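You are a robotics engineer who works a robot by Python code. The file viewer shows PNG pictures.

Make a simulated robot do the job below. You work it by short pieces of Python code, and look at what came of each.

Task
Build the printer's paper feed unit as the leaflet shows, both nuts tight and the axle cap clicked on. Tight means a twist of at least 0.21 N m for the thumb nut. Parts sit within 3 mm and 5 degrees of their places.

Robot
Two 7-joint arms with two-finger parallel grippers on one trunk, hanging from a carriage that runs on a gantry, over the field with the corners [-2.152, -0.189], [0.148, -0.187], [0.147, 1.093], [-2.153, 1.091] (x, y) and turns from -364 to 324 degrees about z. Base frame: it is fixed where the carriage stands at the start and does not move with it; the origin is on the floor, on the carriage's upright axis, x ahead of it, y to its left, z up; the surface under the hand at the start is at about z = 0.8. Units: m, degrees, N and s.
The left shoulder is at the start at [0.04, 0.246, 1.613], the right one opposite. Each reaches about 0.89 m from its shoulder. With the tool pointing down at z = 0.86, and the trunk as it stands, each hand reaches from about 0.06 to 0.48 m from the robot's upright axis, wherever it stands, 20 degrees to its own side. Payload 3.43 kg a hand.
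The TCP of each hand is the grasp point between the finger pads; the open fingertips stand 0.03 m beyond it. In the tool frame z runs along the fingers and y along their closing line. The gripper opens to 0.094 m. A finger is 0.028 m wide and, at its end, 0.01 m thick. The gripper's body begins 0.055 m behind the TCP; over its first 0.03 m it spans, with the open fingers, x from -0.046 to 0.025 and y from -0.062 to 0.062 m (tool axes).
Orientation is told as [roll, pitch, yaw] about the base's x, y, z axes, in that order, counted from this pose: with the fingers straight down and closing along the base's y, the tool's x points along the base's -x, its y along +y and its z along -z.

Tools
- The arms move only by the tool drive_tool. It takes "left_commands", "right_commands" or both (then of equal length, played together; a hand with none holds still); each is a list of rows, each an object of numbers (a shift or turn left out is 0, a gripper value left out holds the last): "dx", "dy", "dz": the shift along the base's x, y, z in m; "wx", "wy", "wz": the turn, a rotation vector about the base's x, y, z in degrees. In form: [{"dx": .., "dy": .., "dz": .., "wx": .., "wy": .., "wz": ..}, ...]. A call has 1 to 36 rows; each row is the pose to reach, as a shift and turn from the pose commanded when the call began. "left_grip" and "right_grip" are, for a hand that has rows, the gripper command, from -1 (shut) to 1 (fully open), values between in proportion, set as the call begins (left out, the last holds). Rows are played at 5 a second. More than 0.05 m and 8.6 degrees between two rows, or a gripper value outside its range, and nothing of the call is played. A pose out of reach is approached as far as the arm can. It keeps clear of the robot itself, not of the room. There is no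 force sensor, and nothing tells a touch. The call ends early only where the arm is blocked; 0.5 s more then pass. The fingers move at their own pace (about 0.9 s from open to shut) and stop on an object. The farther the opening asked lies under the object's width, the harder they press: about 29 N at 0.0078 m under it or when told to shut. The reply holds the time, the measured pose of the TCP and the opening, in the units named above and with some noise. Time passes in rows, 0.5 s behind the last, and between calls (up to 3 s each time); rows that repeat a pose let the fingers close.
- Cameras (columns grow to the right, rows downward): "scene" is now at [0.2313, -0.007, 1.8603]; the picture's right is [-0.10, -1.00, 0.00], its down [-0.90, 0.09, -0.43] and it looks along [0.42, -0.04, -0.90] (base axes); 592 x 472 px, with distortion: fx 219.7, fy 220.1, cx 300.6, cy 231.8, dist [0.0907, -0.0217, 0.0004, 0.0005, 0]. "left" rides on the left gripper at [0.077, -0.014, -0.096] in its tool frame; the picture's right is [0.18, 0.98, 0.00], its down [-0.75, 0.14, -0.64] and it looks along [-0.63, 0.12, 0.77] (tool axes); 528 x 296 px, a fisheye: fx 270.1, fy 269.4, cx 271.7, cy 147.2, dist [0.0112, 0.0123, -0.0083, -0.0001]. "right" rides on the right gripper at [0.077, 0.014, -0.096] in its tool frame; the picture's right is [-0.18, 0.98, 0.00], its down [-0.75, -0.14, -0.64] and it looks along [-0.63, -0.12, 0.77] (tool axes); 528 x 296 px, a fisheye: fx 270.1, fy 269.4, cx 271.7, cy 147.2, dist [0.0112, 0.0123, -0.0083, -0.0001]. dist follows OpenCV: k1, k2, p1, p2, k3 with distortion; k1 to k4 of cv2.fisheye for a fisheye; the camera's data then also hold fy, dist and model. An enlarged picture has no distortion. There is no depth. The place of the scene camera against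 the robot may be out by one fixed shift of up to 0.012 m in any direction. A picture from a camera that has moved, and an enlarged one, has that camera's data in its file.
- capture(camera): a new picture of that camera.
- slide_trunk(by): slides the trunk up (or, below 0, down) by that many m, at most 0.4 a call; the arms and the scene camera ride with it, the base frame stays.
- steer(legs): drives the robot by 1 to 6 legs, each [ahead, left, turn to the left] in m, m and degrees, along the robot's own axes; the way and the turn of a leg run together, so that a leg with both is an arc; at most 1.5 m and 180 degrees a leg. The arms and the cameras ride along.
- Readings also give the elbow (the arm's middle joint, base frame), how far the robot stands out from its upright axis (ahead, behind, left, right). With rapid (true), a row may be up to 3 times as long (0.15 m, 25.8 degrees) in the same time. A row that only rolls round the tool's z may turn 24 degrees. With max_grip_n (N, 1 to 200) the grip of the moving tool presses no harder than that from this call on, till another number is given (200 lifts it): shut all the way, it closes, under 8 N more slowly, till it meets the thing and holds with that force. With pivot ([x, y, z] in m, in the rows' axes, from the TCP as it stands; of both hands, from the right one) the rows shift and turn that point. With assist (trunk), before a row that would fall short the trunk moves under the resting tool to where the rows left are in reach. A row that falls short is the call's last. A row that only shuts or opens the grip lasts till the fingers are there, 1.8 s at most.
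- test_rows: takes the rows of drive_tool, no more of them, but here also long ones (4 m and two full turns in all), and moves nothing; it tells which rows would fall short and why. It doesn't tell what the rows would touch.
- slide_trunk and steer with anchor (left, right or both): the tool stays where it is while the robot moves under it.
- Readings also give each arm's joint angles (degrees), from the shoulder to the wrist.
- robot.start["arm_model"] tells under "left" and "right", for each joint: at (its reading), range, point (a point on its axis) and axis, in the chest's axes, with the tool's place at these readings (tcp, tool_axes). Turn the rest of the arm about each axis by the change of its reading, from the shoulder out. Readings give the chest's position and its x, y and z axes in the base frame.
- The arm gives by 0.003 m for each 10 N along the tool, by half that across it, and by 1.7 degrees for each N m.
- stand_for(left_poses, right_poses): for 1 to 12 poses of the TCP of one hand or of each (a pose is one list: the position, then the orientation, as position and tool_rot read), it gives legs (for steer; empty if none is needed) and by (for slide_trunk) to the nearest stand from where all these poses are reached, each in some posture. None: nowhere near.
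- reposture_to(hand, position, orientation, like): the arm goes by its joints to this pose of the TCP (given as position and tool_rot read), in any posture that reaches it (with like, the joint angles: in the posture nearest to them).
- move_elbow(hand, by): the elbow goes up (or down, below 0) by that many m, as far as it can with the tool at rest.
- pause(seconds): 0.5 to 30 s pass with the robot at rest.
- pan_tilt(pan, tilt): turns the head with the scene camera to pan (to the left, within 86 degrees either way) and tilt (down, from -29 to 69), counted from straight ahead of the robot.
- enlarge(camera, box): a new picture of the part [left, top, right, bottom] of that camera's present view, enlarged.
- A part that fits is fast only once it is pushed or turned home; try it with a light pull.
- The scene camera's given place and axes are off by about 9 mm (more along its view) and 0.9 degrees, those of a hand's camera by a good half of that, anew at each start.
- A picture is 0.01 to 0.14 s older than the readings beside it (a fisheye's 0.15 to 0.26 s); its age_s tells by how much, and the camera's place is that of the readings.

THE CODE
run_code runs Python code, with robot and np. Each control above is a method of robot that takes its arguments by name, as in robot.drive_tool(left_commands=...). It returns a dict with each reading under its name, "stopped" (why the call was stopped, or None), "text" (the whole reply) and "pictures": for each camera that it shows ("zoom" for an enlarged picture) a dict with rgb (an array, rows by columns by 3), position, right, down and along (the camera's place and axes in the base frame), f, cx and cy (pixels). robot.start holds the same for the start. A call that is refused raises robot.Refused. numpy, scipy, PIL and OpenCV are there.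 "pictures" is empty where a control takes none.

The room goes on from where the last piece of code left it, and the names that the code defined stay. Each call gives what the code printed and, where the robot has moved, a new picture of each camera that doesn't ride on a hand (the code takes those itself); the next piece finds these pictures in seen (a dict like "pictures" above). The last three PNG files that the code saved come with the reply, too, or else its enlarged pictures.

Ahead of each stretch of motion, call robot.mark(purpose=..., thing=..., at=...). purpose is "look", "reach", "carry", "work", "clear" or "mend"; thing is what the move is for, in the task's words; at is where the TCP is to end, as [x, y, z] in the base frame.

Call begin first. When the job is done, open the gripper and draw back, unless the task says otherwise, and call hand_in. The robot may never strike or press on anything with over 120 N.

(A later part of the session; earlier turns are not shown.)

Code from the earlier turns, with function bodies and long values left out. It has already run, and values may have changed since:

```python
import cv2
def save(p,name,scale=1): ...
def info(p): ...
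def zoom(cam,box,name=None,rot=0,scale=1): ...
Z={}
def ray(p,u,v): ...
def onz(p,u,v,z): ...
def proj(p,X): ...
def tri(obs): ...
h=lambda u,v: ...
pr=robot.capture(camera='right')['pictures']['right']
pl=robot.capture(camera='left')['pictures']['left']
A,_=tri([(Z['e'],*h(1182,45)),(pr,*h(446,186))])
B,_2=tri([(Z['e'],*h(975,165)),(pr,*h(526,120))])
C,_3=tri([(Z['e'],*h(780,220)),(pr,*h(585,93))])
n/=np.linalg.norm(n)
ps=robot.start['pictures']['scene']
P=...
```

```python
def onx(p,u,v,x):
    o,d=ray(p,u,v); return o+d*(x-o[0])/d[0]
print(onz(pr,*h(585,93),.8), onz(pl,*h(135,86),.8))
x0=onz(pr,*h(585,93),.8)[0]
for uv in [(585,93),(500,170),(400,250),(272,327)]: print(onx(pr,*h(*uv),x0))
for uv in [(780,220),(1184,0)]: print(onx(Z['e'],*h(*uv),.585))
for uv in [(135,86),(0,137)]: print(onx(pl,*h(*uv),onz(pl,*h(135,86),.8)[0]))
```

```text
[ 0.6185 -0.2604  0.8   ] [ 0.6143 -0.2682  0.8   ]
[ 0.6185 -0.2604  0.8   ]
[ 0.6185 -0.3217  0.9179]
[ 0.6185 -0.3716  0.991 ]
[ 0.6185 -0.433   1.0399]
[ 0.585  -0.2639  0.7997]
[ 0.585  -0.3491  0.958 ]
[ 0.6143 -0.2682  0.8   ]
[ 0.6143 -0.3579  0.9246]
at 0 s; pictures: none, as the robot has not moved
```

```python
from scipy.spatial.transform import Rotation as Rot
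from scipy.optimize import least_squares
AM=robot.start['arm_model']
def fk(hand,q,pts=False):
    m=AM[hand];R=np.eye(3);t=np.zeros(3);out=[]
    for i in range(7):
        a=np.array(m['axis'][i]);a=a/np.linalg.norm(a);p=np.array(m['point'][i])
        out.append(R@p+t)
        Ri=Rot.from_rotvec(a*np.radians(q[i]-m['at'][i])).as_matrix()
        t=t+R@(p-Ri@p);R=R@Ri
    T=R@np.array(m['tcp'])+t;Rt=R@np.array(m['tool_axes']).T
    return (T,Rt,out) if pts else (T,Rt)
R0=np.diag([-1.,1,-1])
def Rtool(rpy): return Rot.from_euler('xyz',rpy,degrees=True).as_matrix()@R0
def ik(hand,pos,rpy,stand,q0=None):
    x,y,hd,cz=stand;Rb=Rot.from_euler('z',hd,degrees=True).as_matrix()
    p=Rb.T@(np.array(pos)-[x,y,cz]);Rt=Rb.T@Rtool(rpy);rg=np.array(AM[hand]['range']);mid=rg.mean(1);hw=(rg[:,1]-rg[:,0])/2
    def f(q):
        T,R=fk(hand,q);return np.r_[(T-p)*1000,np.degrees(Rot.from_matrix(R@Rt.T).as_rotvec())*5,((q-mid)/hw)**3*.3]
    s=least_squares(f,np.array(AM[hand]['at']) if q0 is None else q0,bounds=(rg[:,0],rg[:,1]))
    return s.x,np.linalg.norm(s.fun[:6])
for st in [(.14,.30,-90,1.363),(.14,.33,-90,1.33)]:
  print(st)
  for pos,yaw in [([.58,-.245,.84],-90),([.58,-.245,.84],-180),([.66,-.06,.84],-90),([.66,-.06,.84],-180),([.62,.05,.84],-180),([.14,.063,.84],-180),([-.02,-.02,.89],-180),([-.02,-.02,.89],-90),([-.02,-.02,.89],0),([.18,-.02,.87],-180),([.03,-.03,1.0],-180),([.4,.06,.84],-180)]:
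    q,e=ik('left',pos,[0,0,yaw],st);print(pos,yaw,q.round(0),round(e,1))
zoom('left',[140,20,240,90],'z0.png',scale=2)
```

```text
(0.14, 0.3, -90, 1.363)
[0.58, -0.245, 0.84] -90 [ 29.  17.  18.  53. -48. -83.  24.] 0.0
[0.58, -0.245, 0.84] -180 [ 29.  17.  18.  52. -49. -82. -65.] 0.0
[0.66, -0.06, 0.84] -90 [  3.   5.  33.  89.  30. -96. -63.] 0.0
[0.66, -0.06, 0.84] -180 [   7.    3.   50.   88.  -40.  -96. -101.] 0.0
[0.62, 0.05, 0.84] -180 [  -3.  -12.   60.  107.  -36.  -97. -115.] 0.0
[0.14, 0.063, 0.84] -180 [ -6.  12. -56. 109.  16. -96. -49.] 0.0
[-0.02, -0.02, 0.89] -180 [  11.  -14.  -58.   82.   13. -100.  -44.] 0.0
[-0.02, -0.02, 0.89] -90 [  11.  -14.  -58.   82.   13. -100.   46.] 0.0
[-0.02, -0.02, 0.89] 0 [  14.  -14.  -63.   80.   35. -100.  120.] 0.0
[0.18, -0.02, 0.87] -180 [  -3.    8.  -44.  108.   20. -101.  -65.] 0.0
[0.03, -0.03, 1.0] -180 [  10.  -12.  -50.  102.   -0. -115.  -39.] 13.9
[0.4, 0.06, 0.84] -180 [ -32.    4.   -7.  122.   31.  -90. -113.] 0.0
(0.14, 0.33, -90, 1.33)
[0.58, -0.245, 0.84] -90 [ 35.  17.  17.  48. -48. -85.  24.] 0.0
[0.58, -0.245, 0.84] -180 [ 35.  18.  17.  48. -49. -85. -65.] 0.0
[0.66, -0.06, 0.84] -90 [   6.    8.   31.   90.   22. -100.  -54.] 0.0
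[0.66, -0.06, 0.84] -180 [  11.    4.   47.   89.  -32. -100. -106.] 0.0
[0.62, 0.05, 0.84] -180 [  -5.   -8.   48.  111.  -10. -101. -128.] 0.0
[0.14, 0.063, 0.84] -180 [  -3.   10.  -54.  110.   17. -101.  -52.] 0.0
[-0.02, -0.02, 0.89] -180 [  15.  -16.  -56.   81.   18. -104.  -50.] 0.0
[-0.02, -0.02, 0.89] -90 [  16.  -16.  -56.   81.   18. -104.   40.] 0.0
[-0.02, -0.02, 0.89] 0 [  18.  -16.  -61.   80.   34. -105.  119.] 0.0
[0.18, -0.02, 0.87] -180 [   2.    6.  -42.  108.   19. -107.  -67.] 0.0
[0.03, -0.03, 1.0] -180 [  13.  -14.  -46.  100.   -0. -115.  -42.] 29.8
[0.4, 0.06, 0.84] -180 [ -26.   10.   -9.  124.   32.  -98. -109.] 0.0
at 0 s; pictures: z0.png
```

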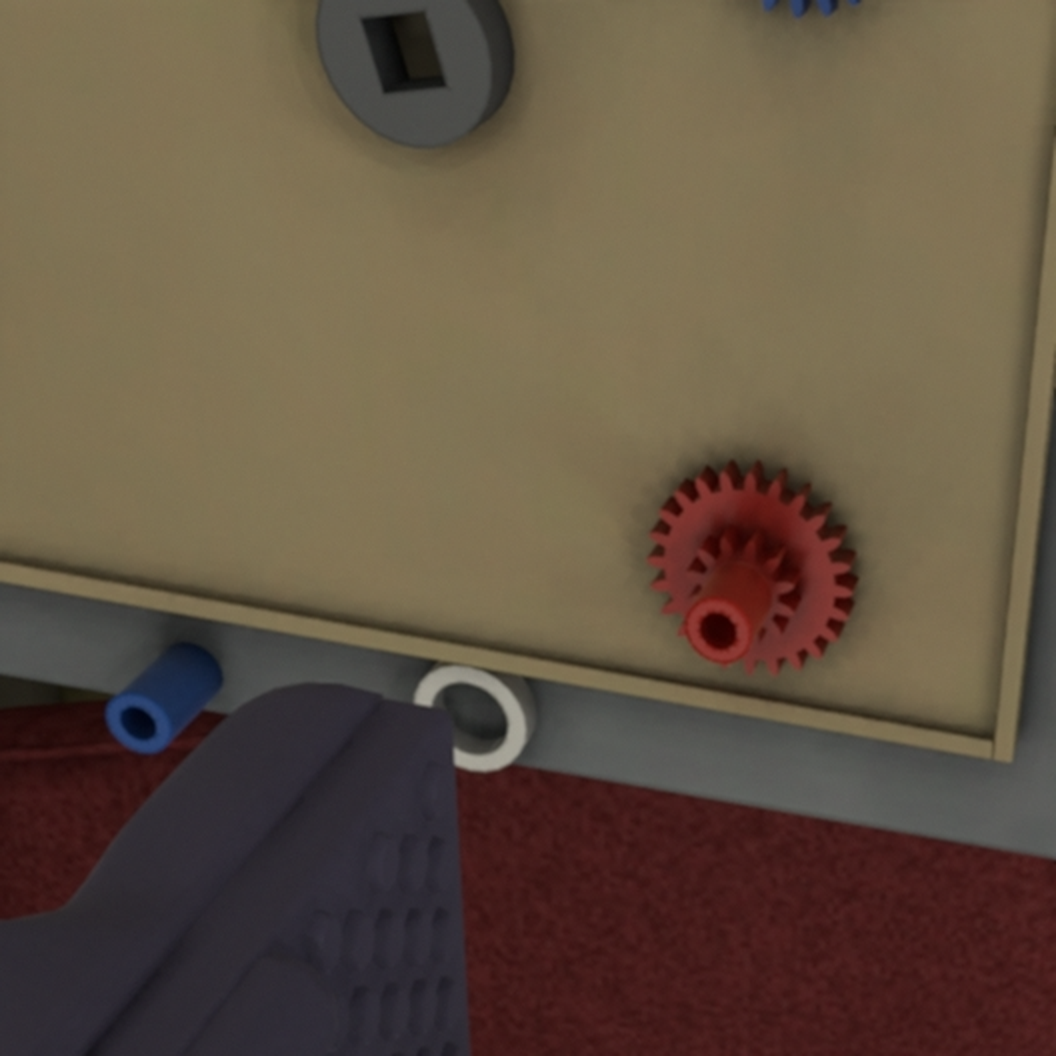

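```python
import pickle,copy
DB={}   # name -> picture dict
def keep(name,p,**kw):
    q=dict(p);q.update(kw);DB[name]=q;return q
keep('L0a',zoom('left',[140,20,240,90]));keep('L0b',zoom('left',[55,0,145,85]));keep('L0c',zoom('left',[150,0,238,60]))
keep('R0a',zoom('right',[280,0,370,70]));keep('R0b',zoom('right',[395,0,485,75]))
for k in Z: keep('S0'+k,Z[k])
def rpy_of(R): return Rot.from_matrix(R@R0.T).as_euler('xyz',degrees=True)
st=(.14,.31,-90,1.40)
for pos,pit,yaw in [([-.03,.19,.93],-45,-68),([-.06,.18,.94],-45,-60),([-.10,.15,.95],-40,-50),([-.03,.17,.95],-35,-68)]:
    q,e=ik('right',pos,[0,pit,yaw],st);R=Rtool([0,pit,yaw]);c=np.array(pos)+R@[.077,.014,-.096]
    p=dict(pr);p.update(position=c,right=R@[-.18,.98,0],down=R@[-.75,-.14,-.64],along=R@[-.63,-.12,.77])
    print(pos,q.round(0),round(e,1),c,proj(p,np.array([[-.02,-.02,.82],[.18,-.02,.82],[.04,-.03,.92]])).round(0).tolist())
```

```text
[-0.03, 0.19, 0.93] [-31.  56. -77. 131.  59. -19.   7.] 0.0 [-0.0628  0.3087  0.9434] [[228.0, 82.0], [359.0, 79.0], [280.0, 154.0]]
[-0.06, 0.18, 0.94] [-22.  68. -83. 134.  53. -18.  14.] 0.0 [-0.109   0.2929  0.9534] [[229.0, 73.0], [351.0, 78.0], [279.0, 147.0]]
[-0.1, 0.15, 0.95] [ -33.  -23.   18.  139.   84. -115. -152.] 53.3 [-0.1669  0.2515  0.974 ] [[242.0, 75.0], [349.0, 93.0], [287.0, 153.0]]
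[-0.03, 0.17, 0.95] [-28.  57. -74. 139.  59. -37.   2.] 0.0 [-0.0613  0.2848  0.9845] [[235.0, 91.0], [367.0, 95.0], [286.0, 166.0]]
at 0 s; pictures: 026_zoom.png, 027_zoom.png, 028_zoom.png
```

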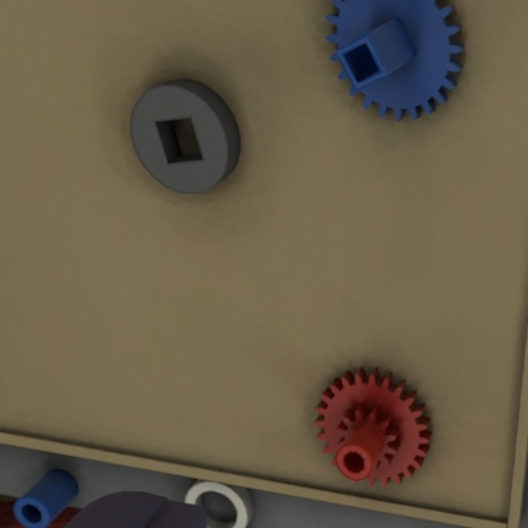

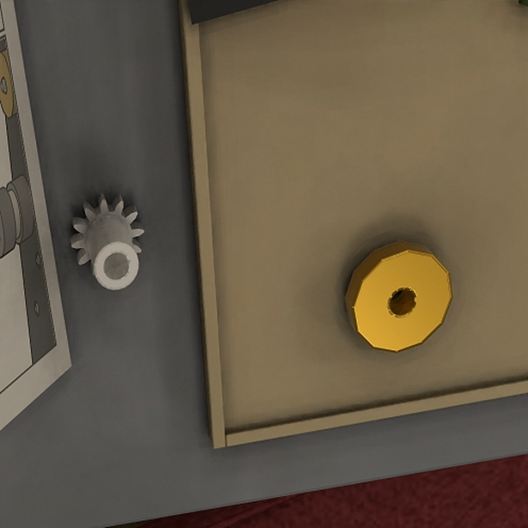

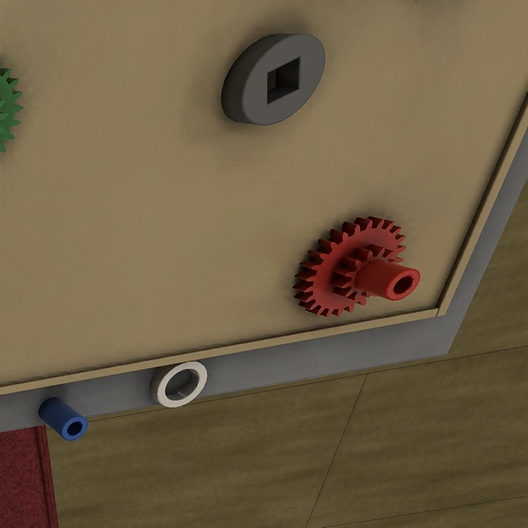

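```python
CMD={'left':(np.array([.511,.14,1.168]),Rtool([0,0,0])),'right':(np.array([.5518,-.2815,1.1231]),Rtool([0,0,0]))}
LAST=robot.start
def rowsfor(hand,poses):
    p0,Rc=CMD[hand];out=[]
    for p,R in poses:
        d=np.array(p)-p0;w=np.degrees(Rot.from_matrix(R@Rc.T).as_rotvec())
        out.append(dict(dx=float(d[0]),dy=float(d[1]),dz=float(d[2]),wx=float(w[0]),wy=float(w[1]),wz=float(w[2])))
    return out
def line(hand,p1,R1,n):
    p0,Rc=CMD[hand];w=Rot.from_matrix(R1@Rc.T).as_rotvec();s=np.arange(1,n+1)/n;s=.5*s+.5*(1-np.cos(np.pi*s))/2
    return [(p0+(np.array(p1)-p0)*t,Rot.from_rotvec(w*t).as_matrix()@Rc) for t in s]
PL=line('left',[.41,.25,1.183],Rtool([0,0,-90]),15);PR=line('right',[.12,-.18,1.153],Rtool([0,-47,26]),15)
print(robot.test_rows(left_commands=rowsfor('left',PL),right_commands=rowsfor('right',PR))['text'])
```

```text
left hand would fall short: row 3, 4, 5, 6, 7, 8, 9, 10, 11, 12, 13, 14, 15 (row 3: the arm would meet the robot's body; short by 0.004 m and 3.0 degrees; another posture of the arm reaches the last pose; with assist the robot looks for a place from which the rows are in reach)
at 0 s; pictures: scene
```

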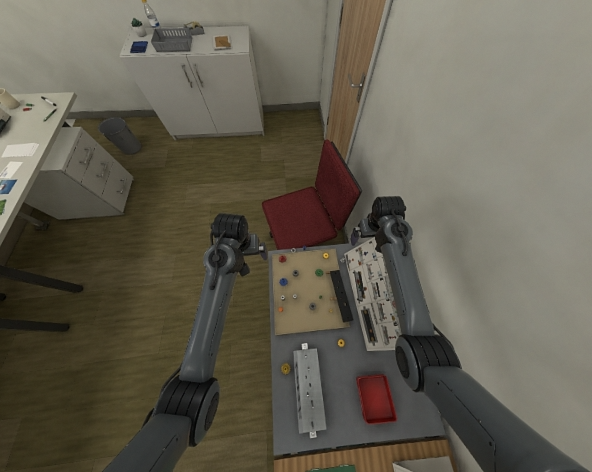

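```python
for pos,yaw in [([.41,.25,1.183],0),([.511,.14,1.168],-90),([.511,.14,1.168],90),([.41,.25,1.14],-90),([.41,.25,1.10],-90),([.41,.25,1.06],-90),([.45,.2,1.12],-90)]:
    PL=line('left',pos,Rtool([0,0,yaw]),15)
    print(pos,yaw,robot.test_rows(left_commands=rowsfor('left',PL))['text'][:250])
```

```text
[0.41, 0.25, 1.183] 0 left hand would fall short: row 7, 8, 9, 10, 11, 12, 13, 14, 15 (row 7: the arm would meet the robot's body; short by 0.003 m and 0.0 degrees; another posture of the arm reaches the last pose; with assist the robot looks for a place from which the ro
[0.511, 0.14, 1.168] -90 left hand would fall short: row 4, 5, 6, 7, 8, 9, 10, 11, 12, 13, 14, 15 (row 4: the arm would meet the robot's body; short by 0.0 m and 3.0 degrees; another posture of the arm reaches the last pose; with assist the robot looks for a place from which
[0.511, 0.14, 1.168] 90 every row is in reach
[0.41, 0.25, 1.14] -90 left hand would fall short: row 4, 5, 6, 7, 8, 9, 10, 11, 12, 13, 14, 15 (row 4: the arm would meet the robot's body; short by 0.013 m and 8.0 degrees; another posture of the arm reaches the last pose; with assist the robot looks for a place from whi
[0.41, 0.25, 1.1] -90 left hand would fall short: row 4, 5, 6, 7, 8, 9, 10, 11, 12, 13, 14, 15 (row 4: the arm would meet the robot's body; short by 0.011 m and 6.0 degrees; another posture of the arm reaches the last pose; with assist the robot looks for a place from whi
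[0.41, 0.25, 1.06] -90 left hand would fall short: row 5, 6, 7, 8, 9, 10, 11, 12, 13, 14, 15 (row 5: the arm would meet the robot's body; short by 0.015 m and 7.0 degrees; another posture of the arm reaches the last pose; with assist the robot looks for a place from which 
[0.45, 0.2, 1.12] -90 left hand would fall short: row 4, 5, 6, 7, 8, 9, 10, 11, 12, 13, 14, 15 (row 4: the arm would meet the robot's body; short by 0.003 m and 3.0 degrees; another posture of the arm reaches the last pose; with assist the robot looks for a place from whi
at 0 s; pictures: scene
```

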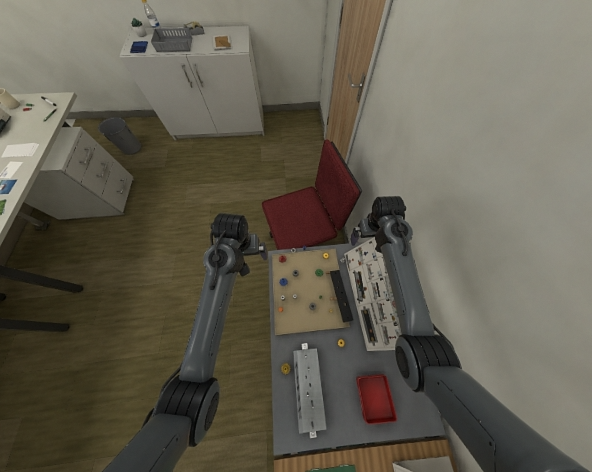

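```python
def bump(P,deg,axis=[0,-1,0]):
    n=len(P);return [(p,Rot.from_rotvec(np.array(axis)*np.radians(deg)*np.sin(np.pi*((i+1)/n)**.7)).as_matrix()@R) for i,(p,R) in enumerate(P)]
PR=line('right',[.09,-.18,1.12],Rtool([0,-47,26]),18)
for pos,yaw,b in [([.38,.25,1.15],-90,20),([.38,.25,1.15],-90,28)]:
    PL=bump(line('left',pos,Rtool([0,0,yaw]),18),b)
    print(pos,yaw,robot.test_rows(left_commands=rowsfor('left',PL),right_commands=rowsfor('right',PR))['text'][:450])
st=(.14,.28,-90,1.433)
for pos,yaw in [([.58,-.245,.84],-130),([.66,-.06,.84],-180),([.62,.05,.84],-180),([.14,.063,.84],-180),([-.02,-.02,.89],-180),([.18,-.02,.87],-180),([.03,-.03,.98],-180),([.4,.06,.84],-180)]:
    q,e=ik('left',pos,[0,0,yaw],st);print(pos,yaw,q.round(0),round(e,1))
```

```text
[0.38, 0.25, 1.15] -90 every row is in reach
[0.38, 0.25, 1.15] -90 every row is in reach
[0.58, -0.245, 0.84] -130 [ 28.  21.   6.  41. -43. -67. -15.] 0.0
[0.66, -0.06, 0.84] -180 [  1.  11.  43.  76. -50. -80. -84.] 0.0
[0.62, 0.05, 0.84] -180 [-11.  -3.  54.  94. -55. -82. -89.] 0.0
[0.14, 0.063, 0.84] -180 [ -5.  12. -50.  97. -33. -84.  -7.] 0.0
[-0.02, -0.02, 0.89] -180 [  9. -13. -54.  73. -14. -89. -21.] 0.0
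[0.18, -0.02, 0.87] -180 [ -8.   6. -40. 100.   8. -90. -58.] 0.0
[0.03, -0.03, 0.98] -180 [   9.   -6.  -59.   95.   18. -106.  -49.] 0.0
[0.4, 0.06, 0.84] -180 [-29.  16.   1. 109. -55. -73. -30.] 0.0
at 0 s; pictures: scene
```

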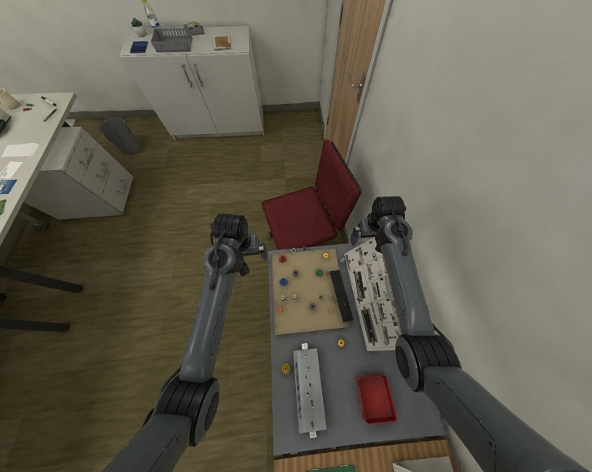

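```python
rl,rr=rowsfor('left',bump(line('left',[.38,.25,1.15],Rtool([0,0,-90]),18),20)),rowsfor('right',PR)
robot.mark(purpose='reach',thing='parts of the paper feed unit',at=[.65,.42,1.168])
r=robot.steer(legs=[[.14,.28,0]]);print(r['text'])
if not r['stopped']:
    robot.mark(purpose='reach',thing='parts of the paper feed unit',at=[.52,.53,1.15])
    r=robot.drive_tool(left_commands=rl,right_commands=rr,left_grip=-0.2);print(r['text'])
```

```text
time: 2.2
left_position: [0.6516, 0.415, 1.1687]
left_tool_rot: [0.0, 0.0, -0.1]
left_gripper_width: 0.0936
left_joint angles: [16.0, -3.5, -12.2, 88.3, 0.3, -104.7, 12.4]
left_elbow: [0.3044, 0.4974, 1.2986]
right_position: [0.69, -0.0077, 1.1234]
right_tool_rot: [0.0, -0.1, -0.3]
right_gripper_width: 0.0941
right_joint angles: [21.0, 1.4, 3.8, 74.8, -0.5, -95.9, -3.6]
right_elbow: [0.3281, 0.0203, 1.3082]
trunk travel left (down, up): [-0.766, 0.015]
robot x, y, heading: [0.1385, 0.2777, -0.2]
stands out: [0.598, 0.094, 0.307, 0.344]
chest position: [0.1386, 0.2769, 1.6138]
chest axes: [[1.0, -0.0031, -0.0002], [0.0031, 1.0, -0.0002], [0.0002, 0.0002, 1.0]]
head pan, tilt: [-5.6, 64.8]
time: 7.5
left_position: [0.5209, 0.526, 1.1499]
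left_tool_rot: [0.1, -0.1, -90.3]
left_gripper_width: 0.0379
left_joint angles: [-5.1, -12.1, 15.9, 112.4, -36.2, -107.2, -72.4]
left_elbow: [0.1829, 0.4593, 1.2804]
right_position: [0.2282, 0.0958, 1.1226]
right_tool_rot: [0.3, -47.0, 25.5]
right_gripper_width: 0.0941
right_joint angles: [-66.3, 42.7, -32.4, 126.3, 27.7, -4.6, 2.8]
right_elbow: [-0.0512, -0.1859, 1.4848]
left joints allow a turn about the tool's z of: [0.0, -40.0]
right joints allow a turn about the tool's z of: [170.0, -180.0]
trunk travel left (down, up): [-0.766, 0.015]
robot x, y, heading: [0.1388, 0.2781, -0.2]
stands out: [0.428, 0.27, 0.355, 0.544]
chest position: [0.139, 0.2774, 1.6143]
chest axes: [[1.0, -0.003, 0.0], [0.003, 1.0, -0.0001], [0.0, 0.0001, 1.0]]
head pan, tilt: [-5.6, 64.8]
at 7 s; pictures: scene
```

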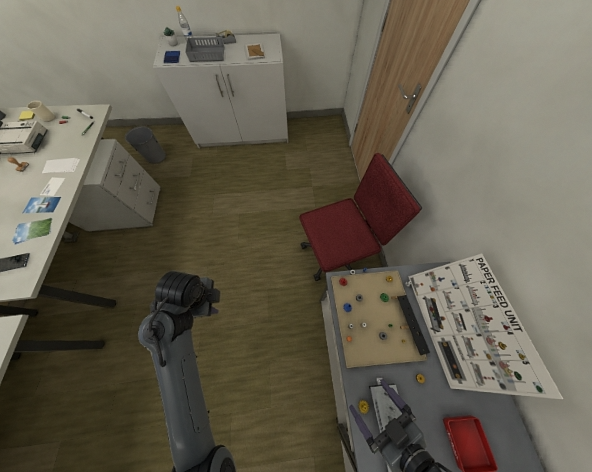

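```python
zoom('scene',[440,250,520,330],'z0.png',rot=65,scale=2)
zoom('scene',[475,315,565,400],'z1.png',rot=65,scale=2)
keep('S1a',zoom('scene',[325,262,425,340]));keep('S1b',zoom('scene',[335,315,435,395]))
p=robot.capture(camera='right')['pictures']['right'];keep('R1',p);save(p,'right.png',2)
```

```text
at 7 s; pictures: z0.png, z1.png, right.png
```

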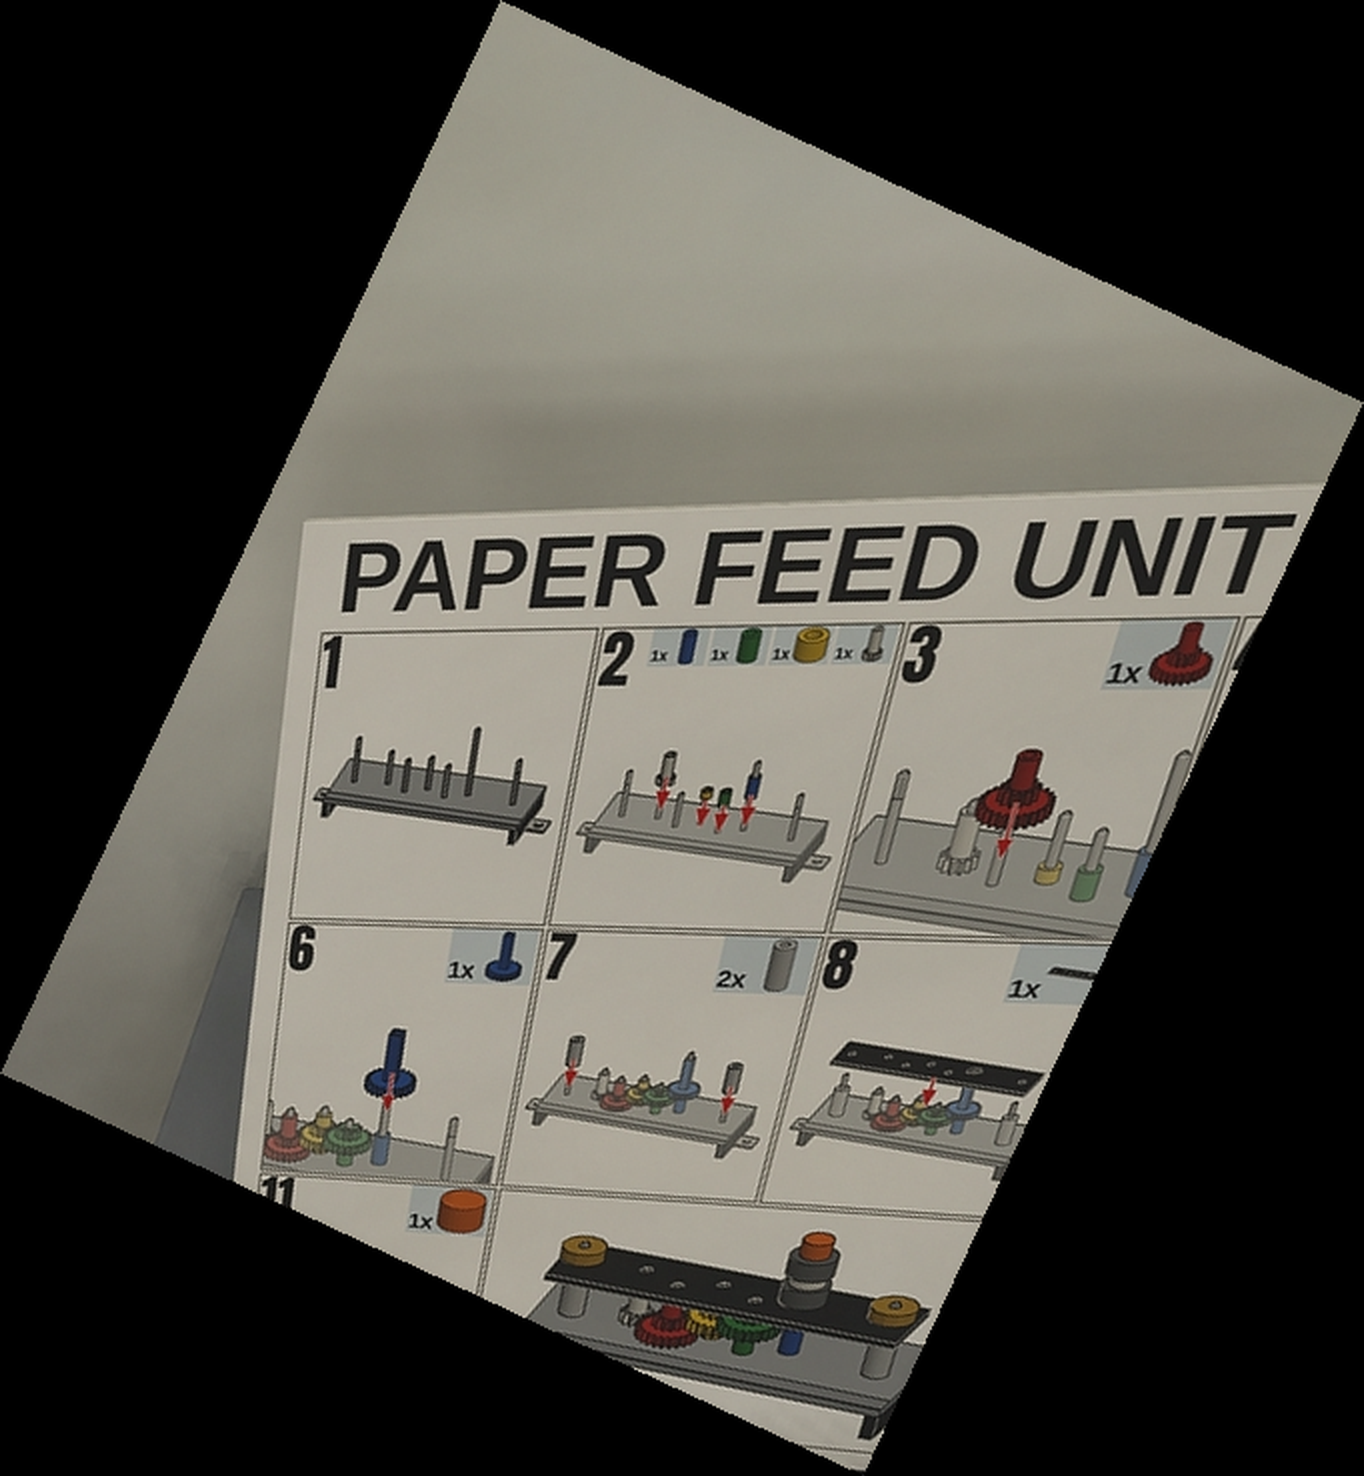

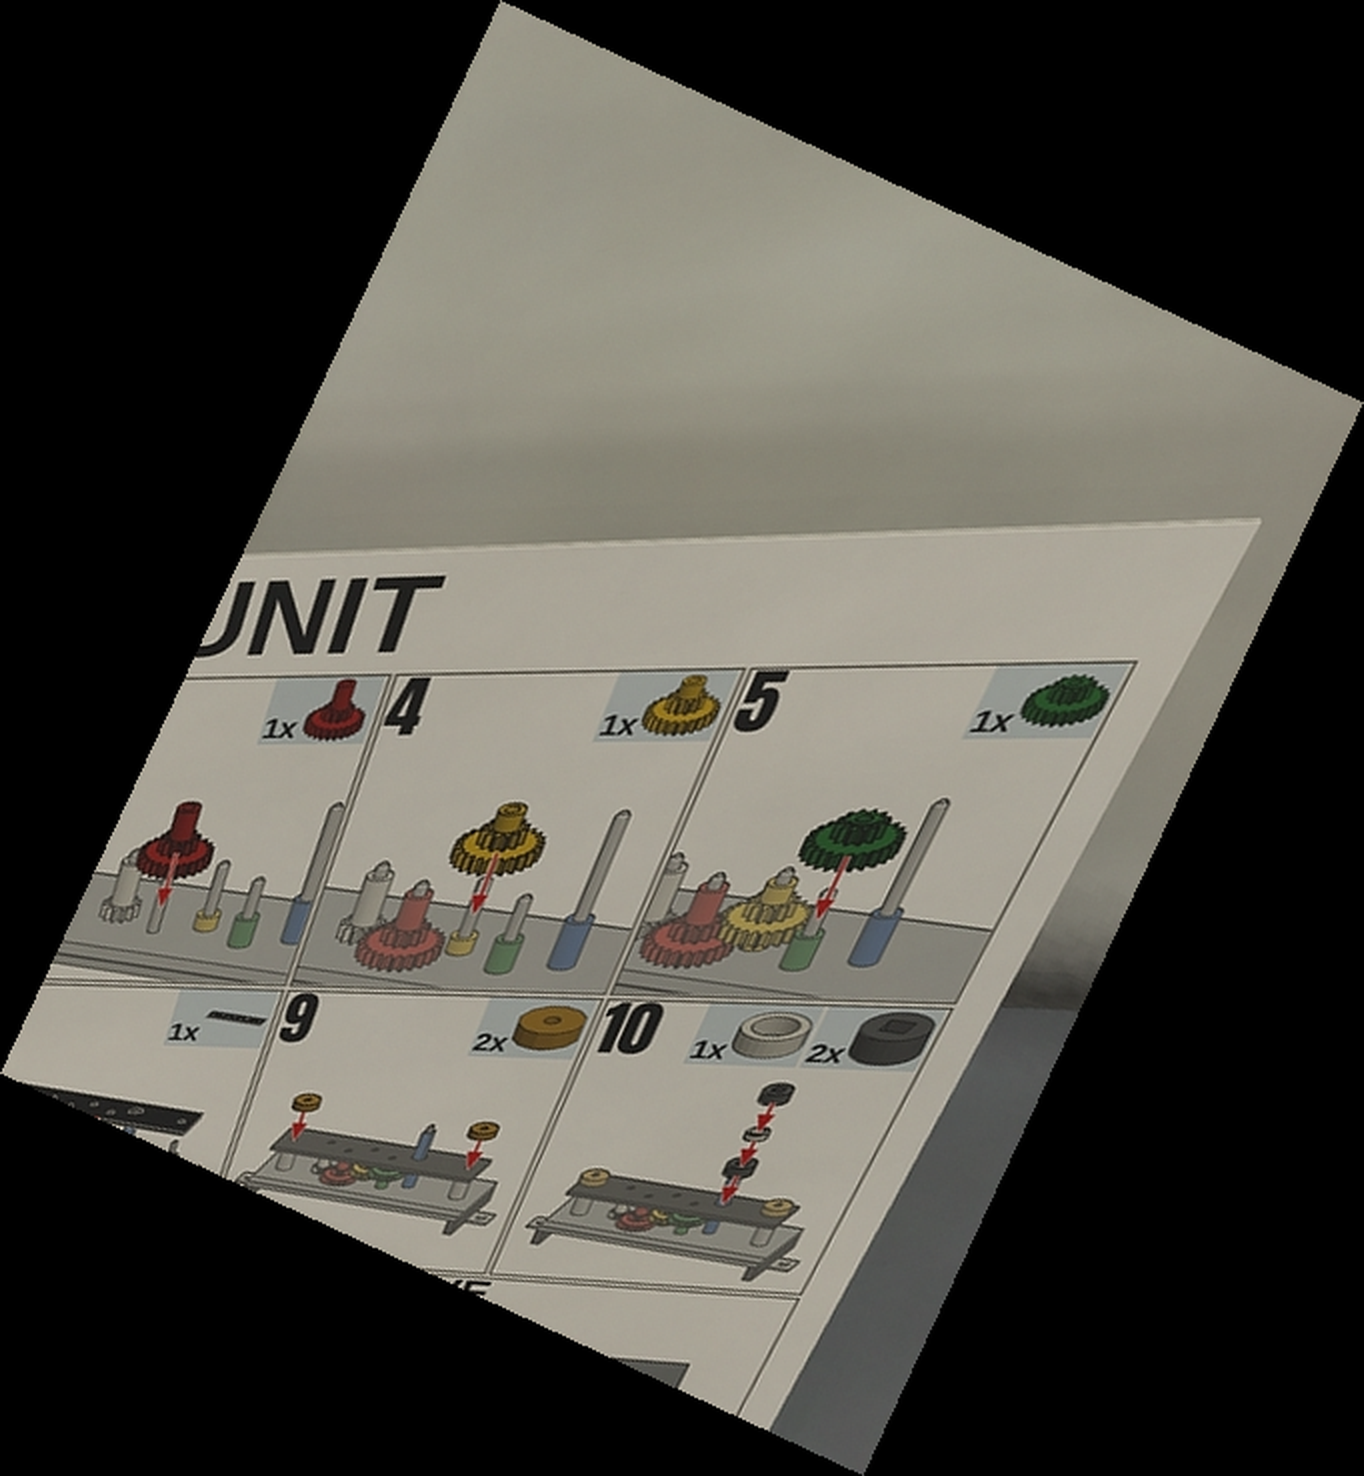

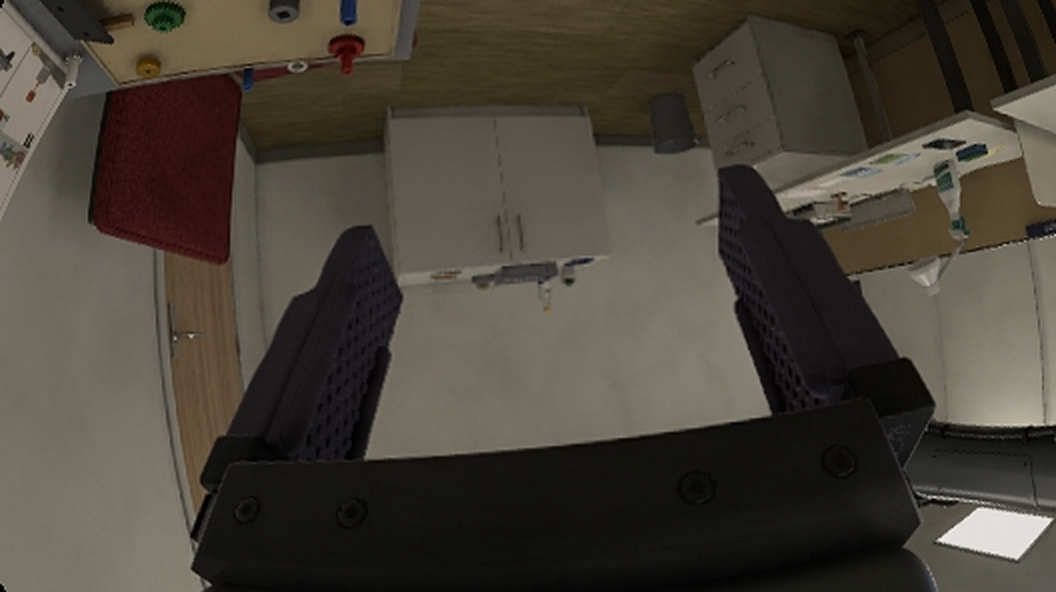

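```python
keep('R1a',zoom('right',[20,0,110,55]));keep('R1b',zoom('right',[110,0,200,55]))
robot.mark(purpose='reach',thing='parts of the paper feed unit',at=[.39,-.10,1.15])
r=robot.steer(legs=[[0,0,-89.8]]);print(r['text']);LAST=r
def tiles(cam,name,xs,ys,w=88):
    out=[]
    for x in xs:
        for y in ys: out.append(zoom(cam,[x,y,x+w,y+w]))
    DB[name]=out;return out
for c in ['left','right']:
    p=robot.capture(camera=c)['pictures'][c];keep(c[0].upper()+'2',p);save(p,c+'.png',2)
```

```text
time: 12.2
left_position: [0.3938, -0.1005, 1.1502]
left_tool_rot: [0.0, 0.0, -179.6]
left_gripper_width: 0.0379
left_joint angles: [-6.3, -9.4, 12.3, 113.0, -28.1, -106.6, -76.4]
left_elbow: [0.3391, 0.2456, 1.2762]
right_position: [-0.0398, 0.1868, 1.1229]
right_tool_rot: [0.4, -46.9, -63.9]
right_gripper_width: 0.0941
right_joint angles: [-66.4, 42.7, -32.3, 126.4, 27.6, -4.7, 2.8]
right_elbow: [-0.3256, 0.46, 1.4843]
trunk travel left (down, up): [-0.767, 0.014]
robot x, y, heading: [0.1425, 0.2761, -89.6]
stands out: [0.427, 0.27, 0.355, 0.544]
chest position: [0.1389, 0.2774, 1.614]
chest axes: [[0.0077, -1.0, 0.0], [1.0, 0.0077, 0.0], [0.0, 0.0, 1.0]]
head pan, tilt: [-5.6, 64.8]
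at 12 s; pictures: scene, left.png, right.png
```

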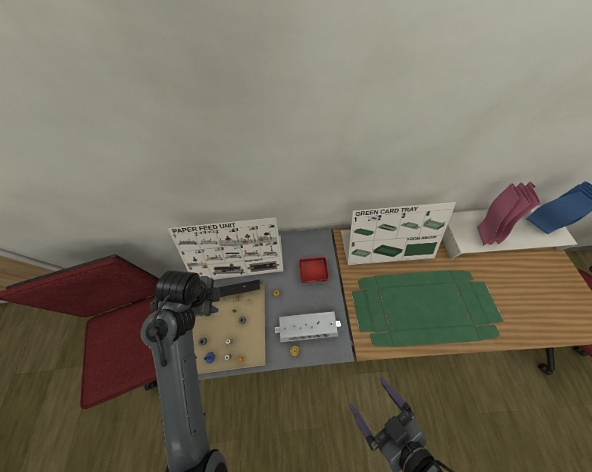

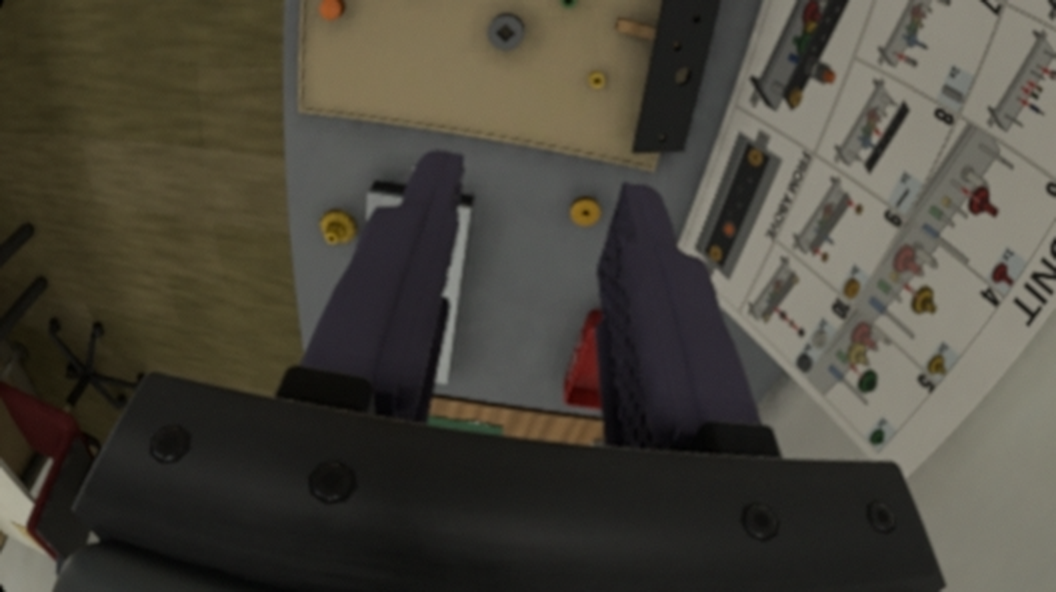

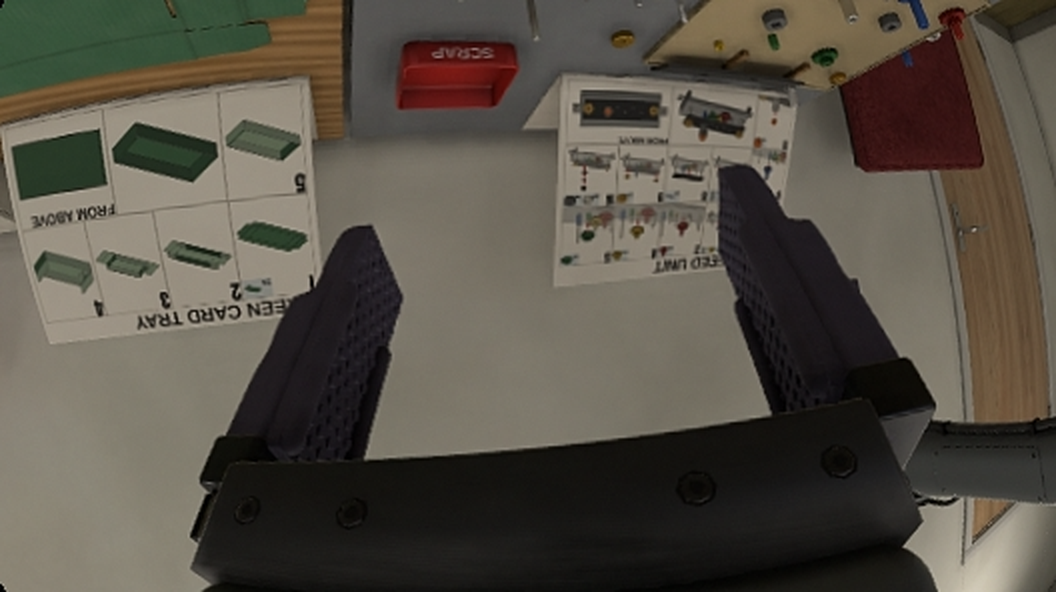

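```python
import time
t=time.time()
keep('L2a',zoom('left',[230,0,318,60]));keep('L2b',zoom('left',[135,0,223,60]));keep('L2c',zoom('left',[135,70,223,140]));keep('L2d',zoom('left',[270,50,358,125]))
keep('S2a',zoom('scene',[190,300,288,378]));keep('S2b',zoom('scene',[255,283,353,361]))
keep('R2a',zoom('right',[300,0,388,50]));keep('R2b',zoom('right',[400,0,488,50]))
print(time.time()-t)
robot.mark(purpose='reach',thing='yellow sleeve',at=[.394,-.10,.97])
r=robot.slide_trunk(by=-.18);print(r['text']);LAST=r
for c in ['left','right']:
    p=robot.capture(camera=c)['pictures'][c];keep(c[0].upper()+'3',p);save(p,c+'.png',2);print(info(p))
```

```text
7.001970291137695
time: 14.9
left_position: [0.3931, -0.1011, 0.9707]
left_tool_rot: [0.0, -0.1, -179.6]
left_gripper_width: 0.0379
left_joint angles: [-6.2, -9.3, 12.3, 113.0, -27.8, -106.6, -76.6]
left_elbow: [0.3397, 0.2443, 1.0965]
right_position: [-0.0401, 0.1855, 0.9427]
right_tool_rot: [0.4, -46.9, -63.9]
right_gripper_width: 0.0941
right_joint angles: [-66.4, 42.7, -32.3, 126.5, 27.6, -4.7, 2.8]
right_elbow: [-0.3246, 0.4603, 1.3047]
trunk travel left (down, up): [-0.587, 0.194]
robot x, y, heading: [0.1425, 0.2761, -89.5]
stands out: [0.428, 0.27, 0.355, 0.544]
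chest position: [0.1403, 0.2758, 1.4328]
chest axes: [[0.0085, -1.0, 0.0], [1.0, 0.0085, 0.0001], [-0.0001, 0.0, 1.0]]
head pan, tilt: [-5.6, 64.8]
{'position': [0.471, -0.0865, 1.0681], 'right': [0.1917, -0.9815, 0.0016], 'down': [-0.7511, -0.1457, 0.6439], 'along': [-0.6317, -0.1247, -0.7651], 'f': 270.1, 'cx': 271.7, 'cy': 147.2, 'fy': 269.4, 'dist': [0.0112, 0.0123, -0.0083, -0.0001], 'model': 'fisheye', 'age_s': 0.221}
{'position': [-0.0825, 0.3038, 0.9518], 'right': [0.9356, 0.3243, 0.1393], 'down': [-0.1109, -0.1047, 0.9883], 'along': [0.3351, -0.9401, -0.062], 'f': 270.1, 'cx': 271.7, 'cy': 147.2, 'fy': 269.4, 'dist': [0.0112, 0.0123, -0.0083, -0.0001], 'model': 'fisheye', 'age_s': 0.223}
at 15 s; pictures: scene, left.png, right.png
```

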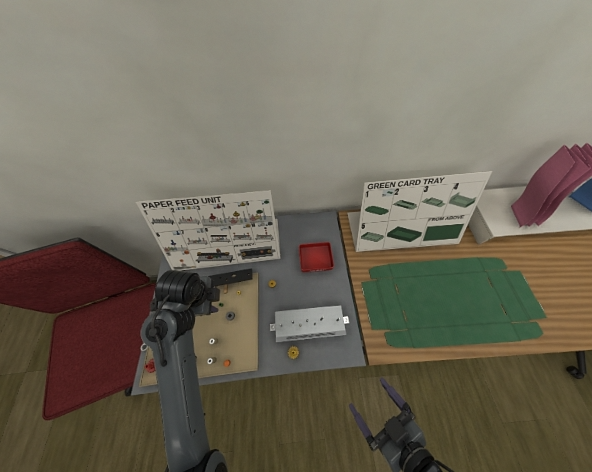

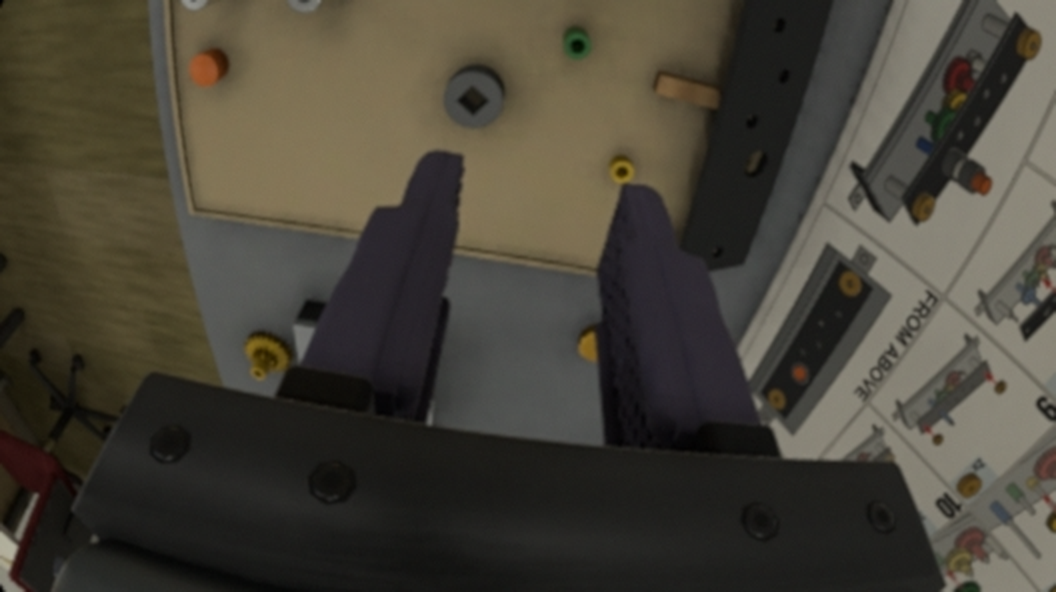

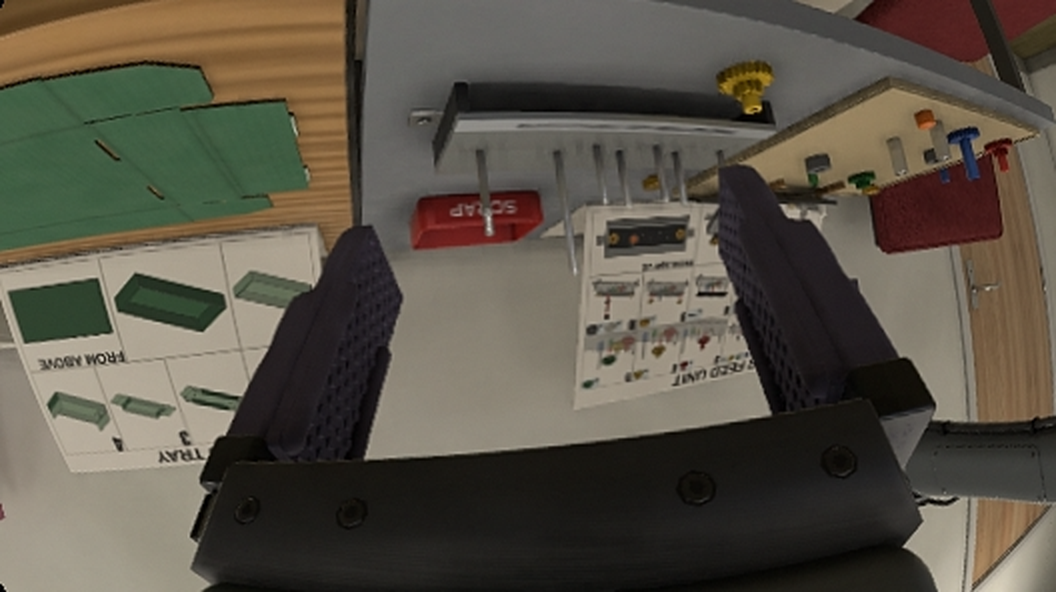

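```python
keep('R3a',zoom('right',[270,55,360,145],'z0.png',rot=180,scale=2));keep('R3b',zoom('right',[205,35,295,125],'z1.png',rot=180,scale=2))
keep('R3c',zoom('right',[345,20,435,110]));keep('R3d',zoom('right',[435,30,525,120]))
keep('L3a',zoom('left',[250,10,338,98]));keep('L3b',zoom('left',[195,10,283,98]));keep('L3c',zoom('left',[80,0,168,60]));keep('L3d',zoom('left',[90,130,178,200]));keep('L3e',zoom('left',[320,0,420,140]))
keep('S3a',zoom('scene',[265,285,355,360],'z2.png',scale=2));keep('S3b',zoom('scene',[195,270,285,375]))
```

```text
at 15 s; pictures: z0.png, z1.png, z2.png
```

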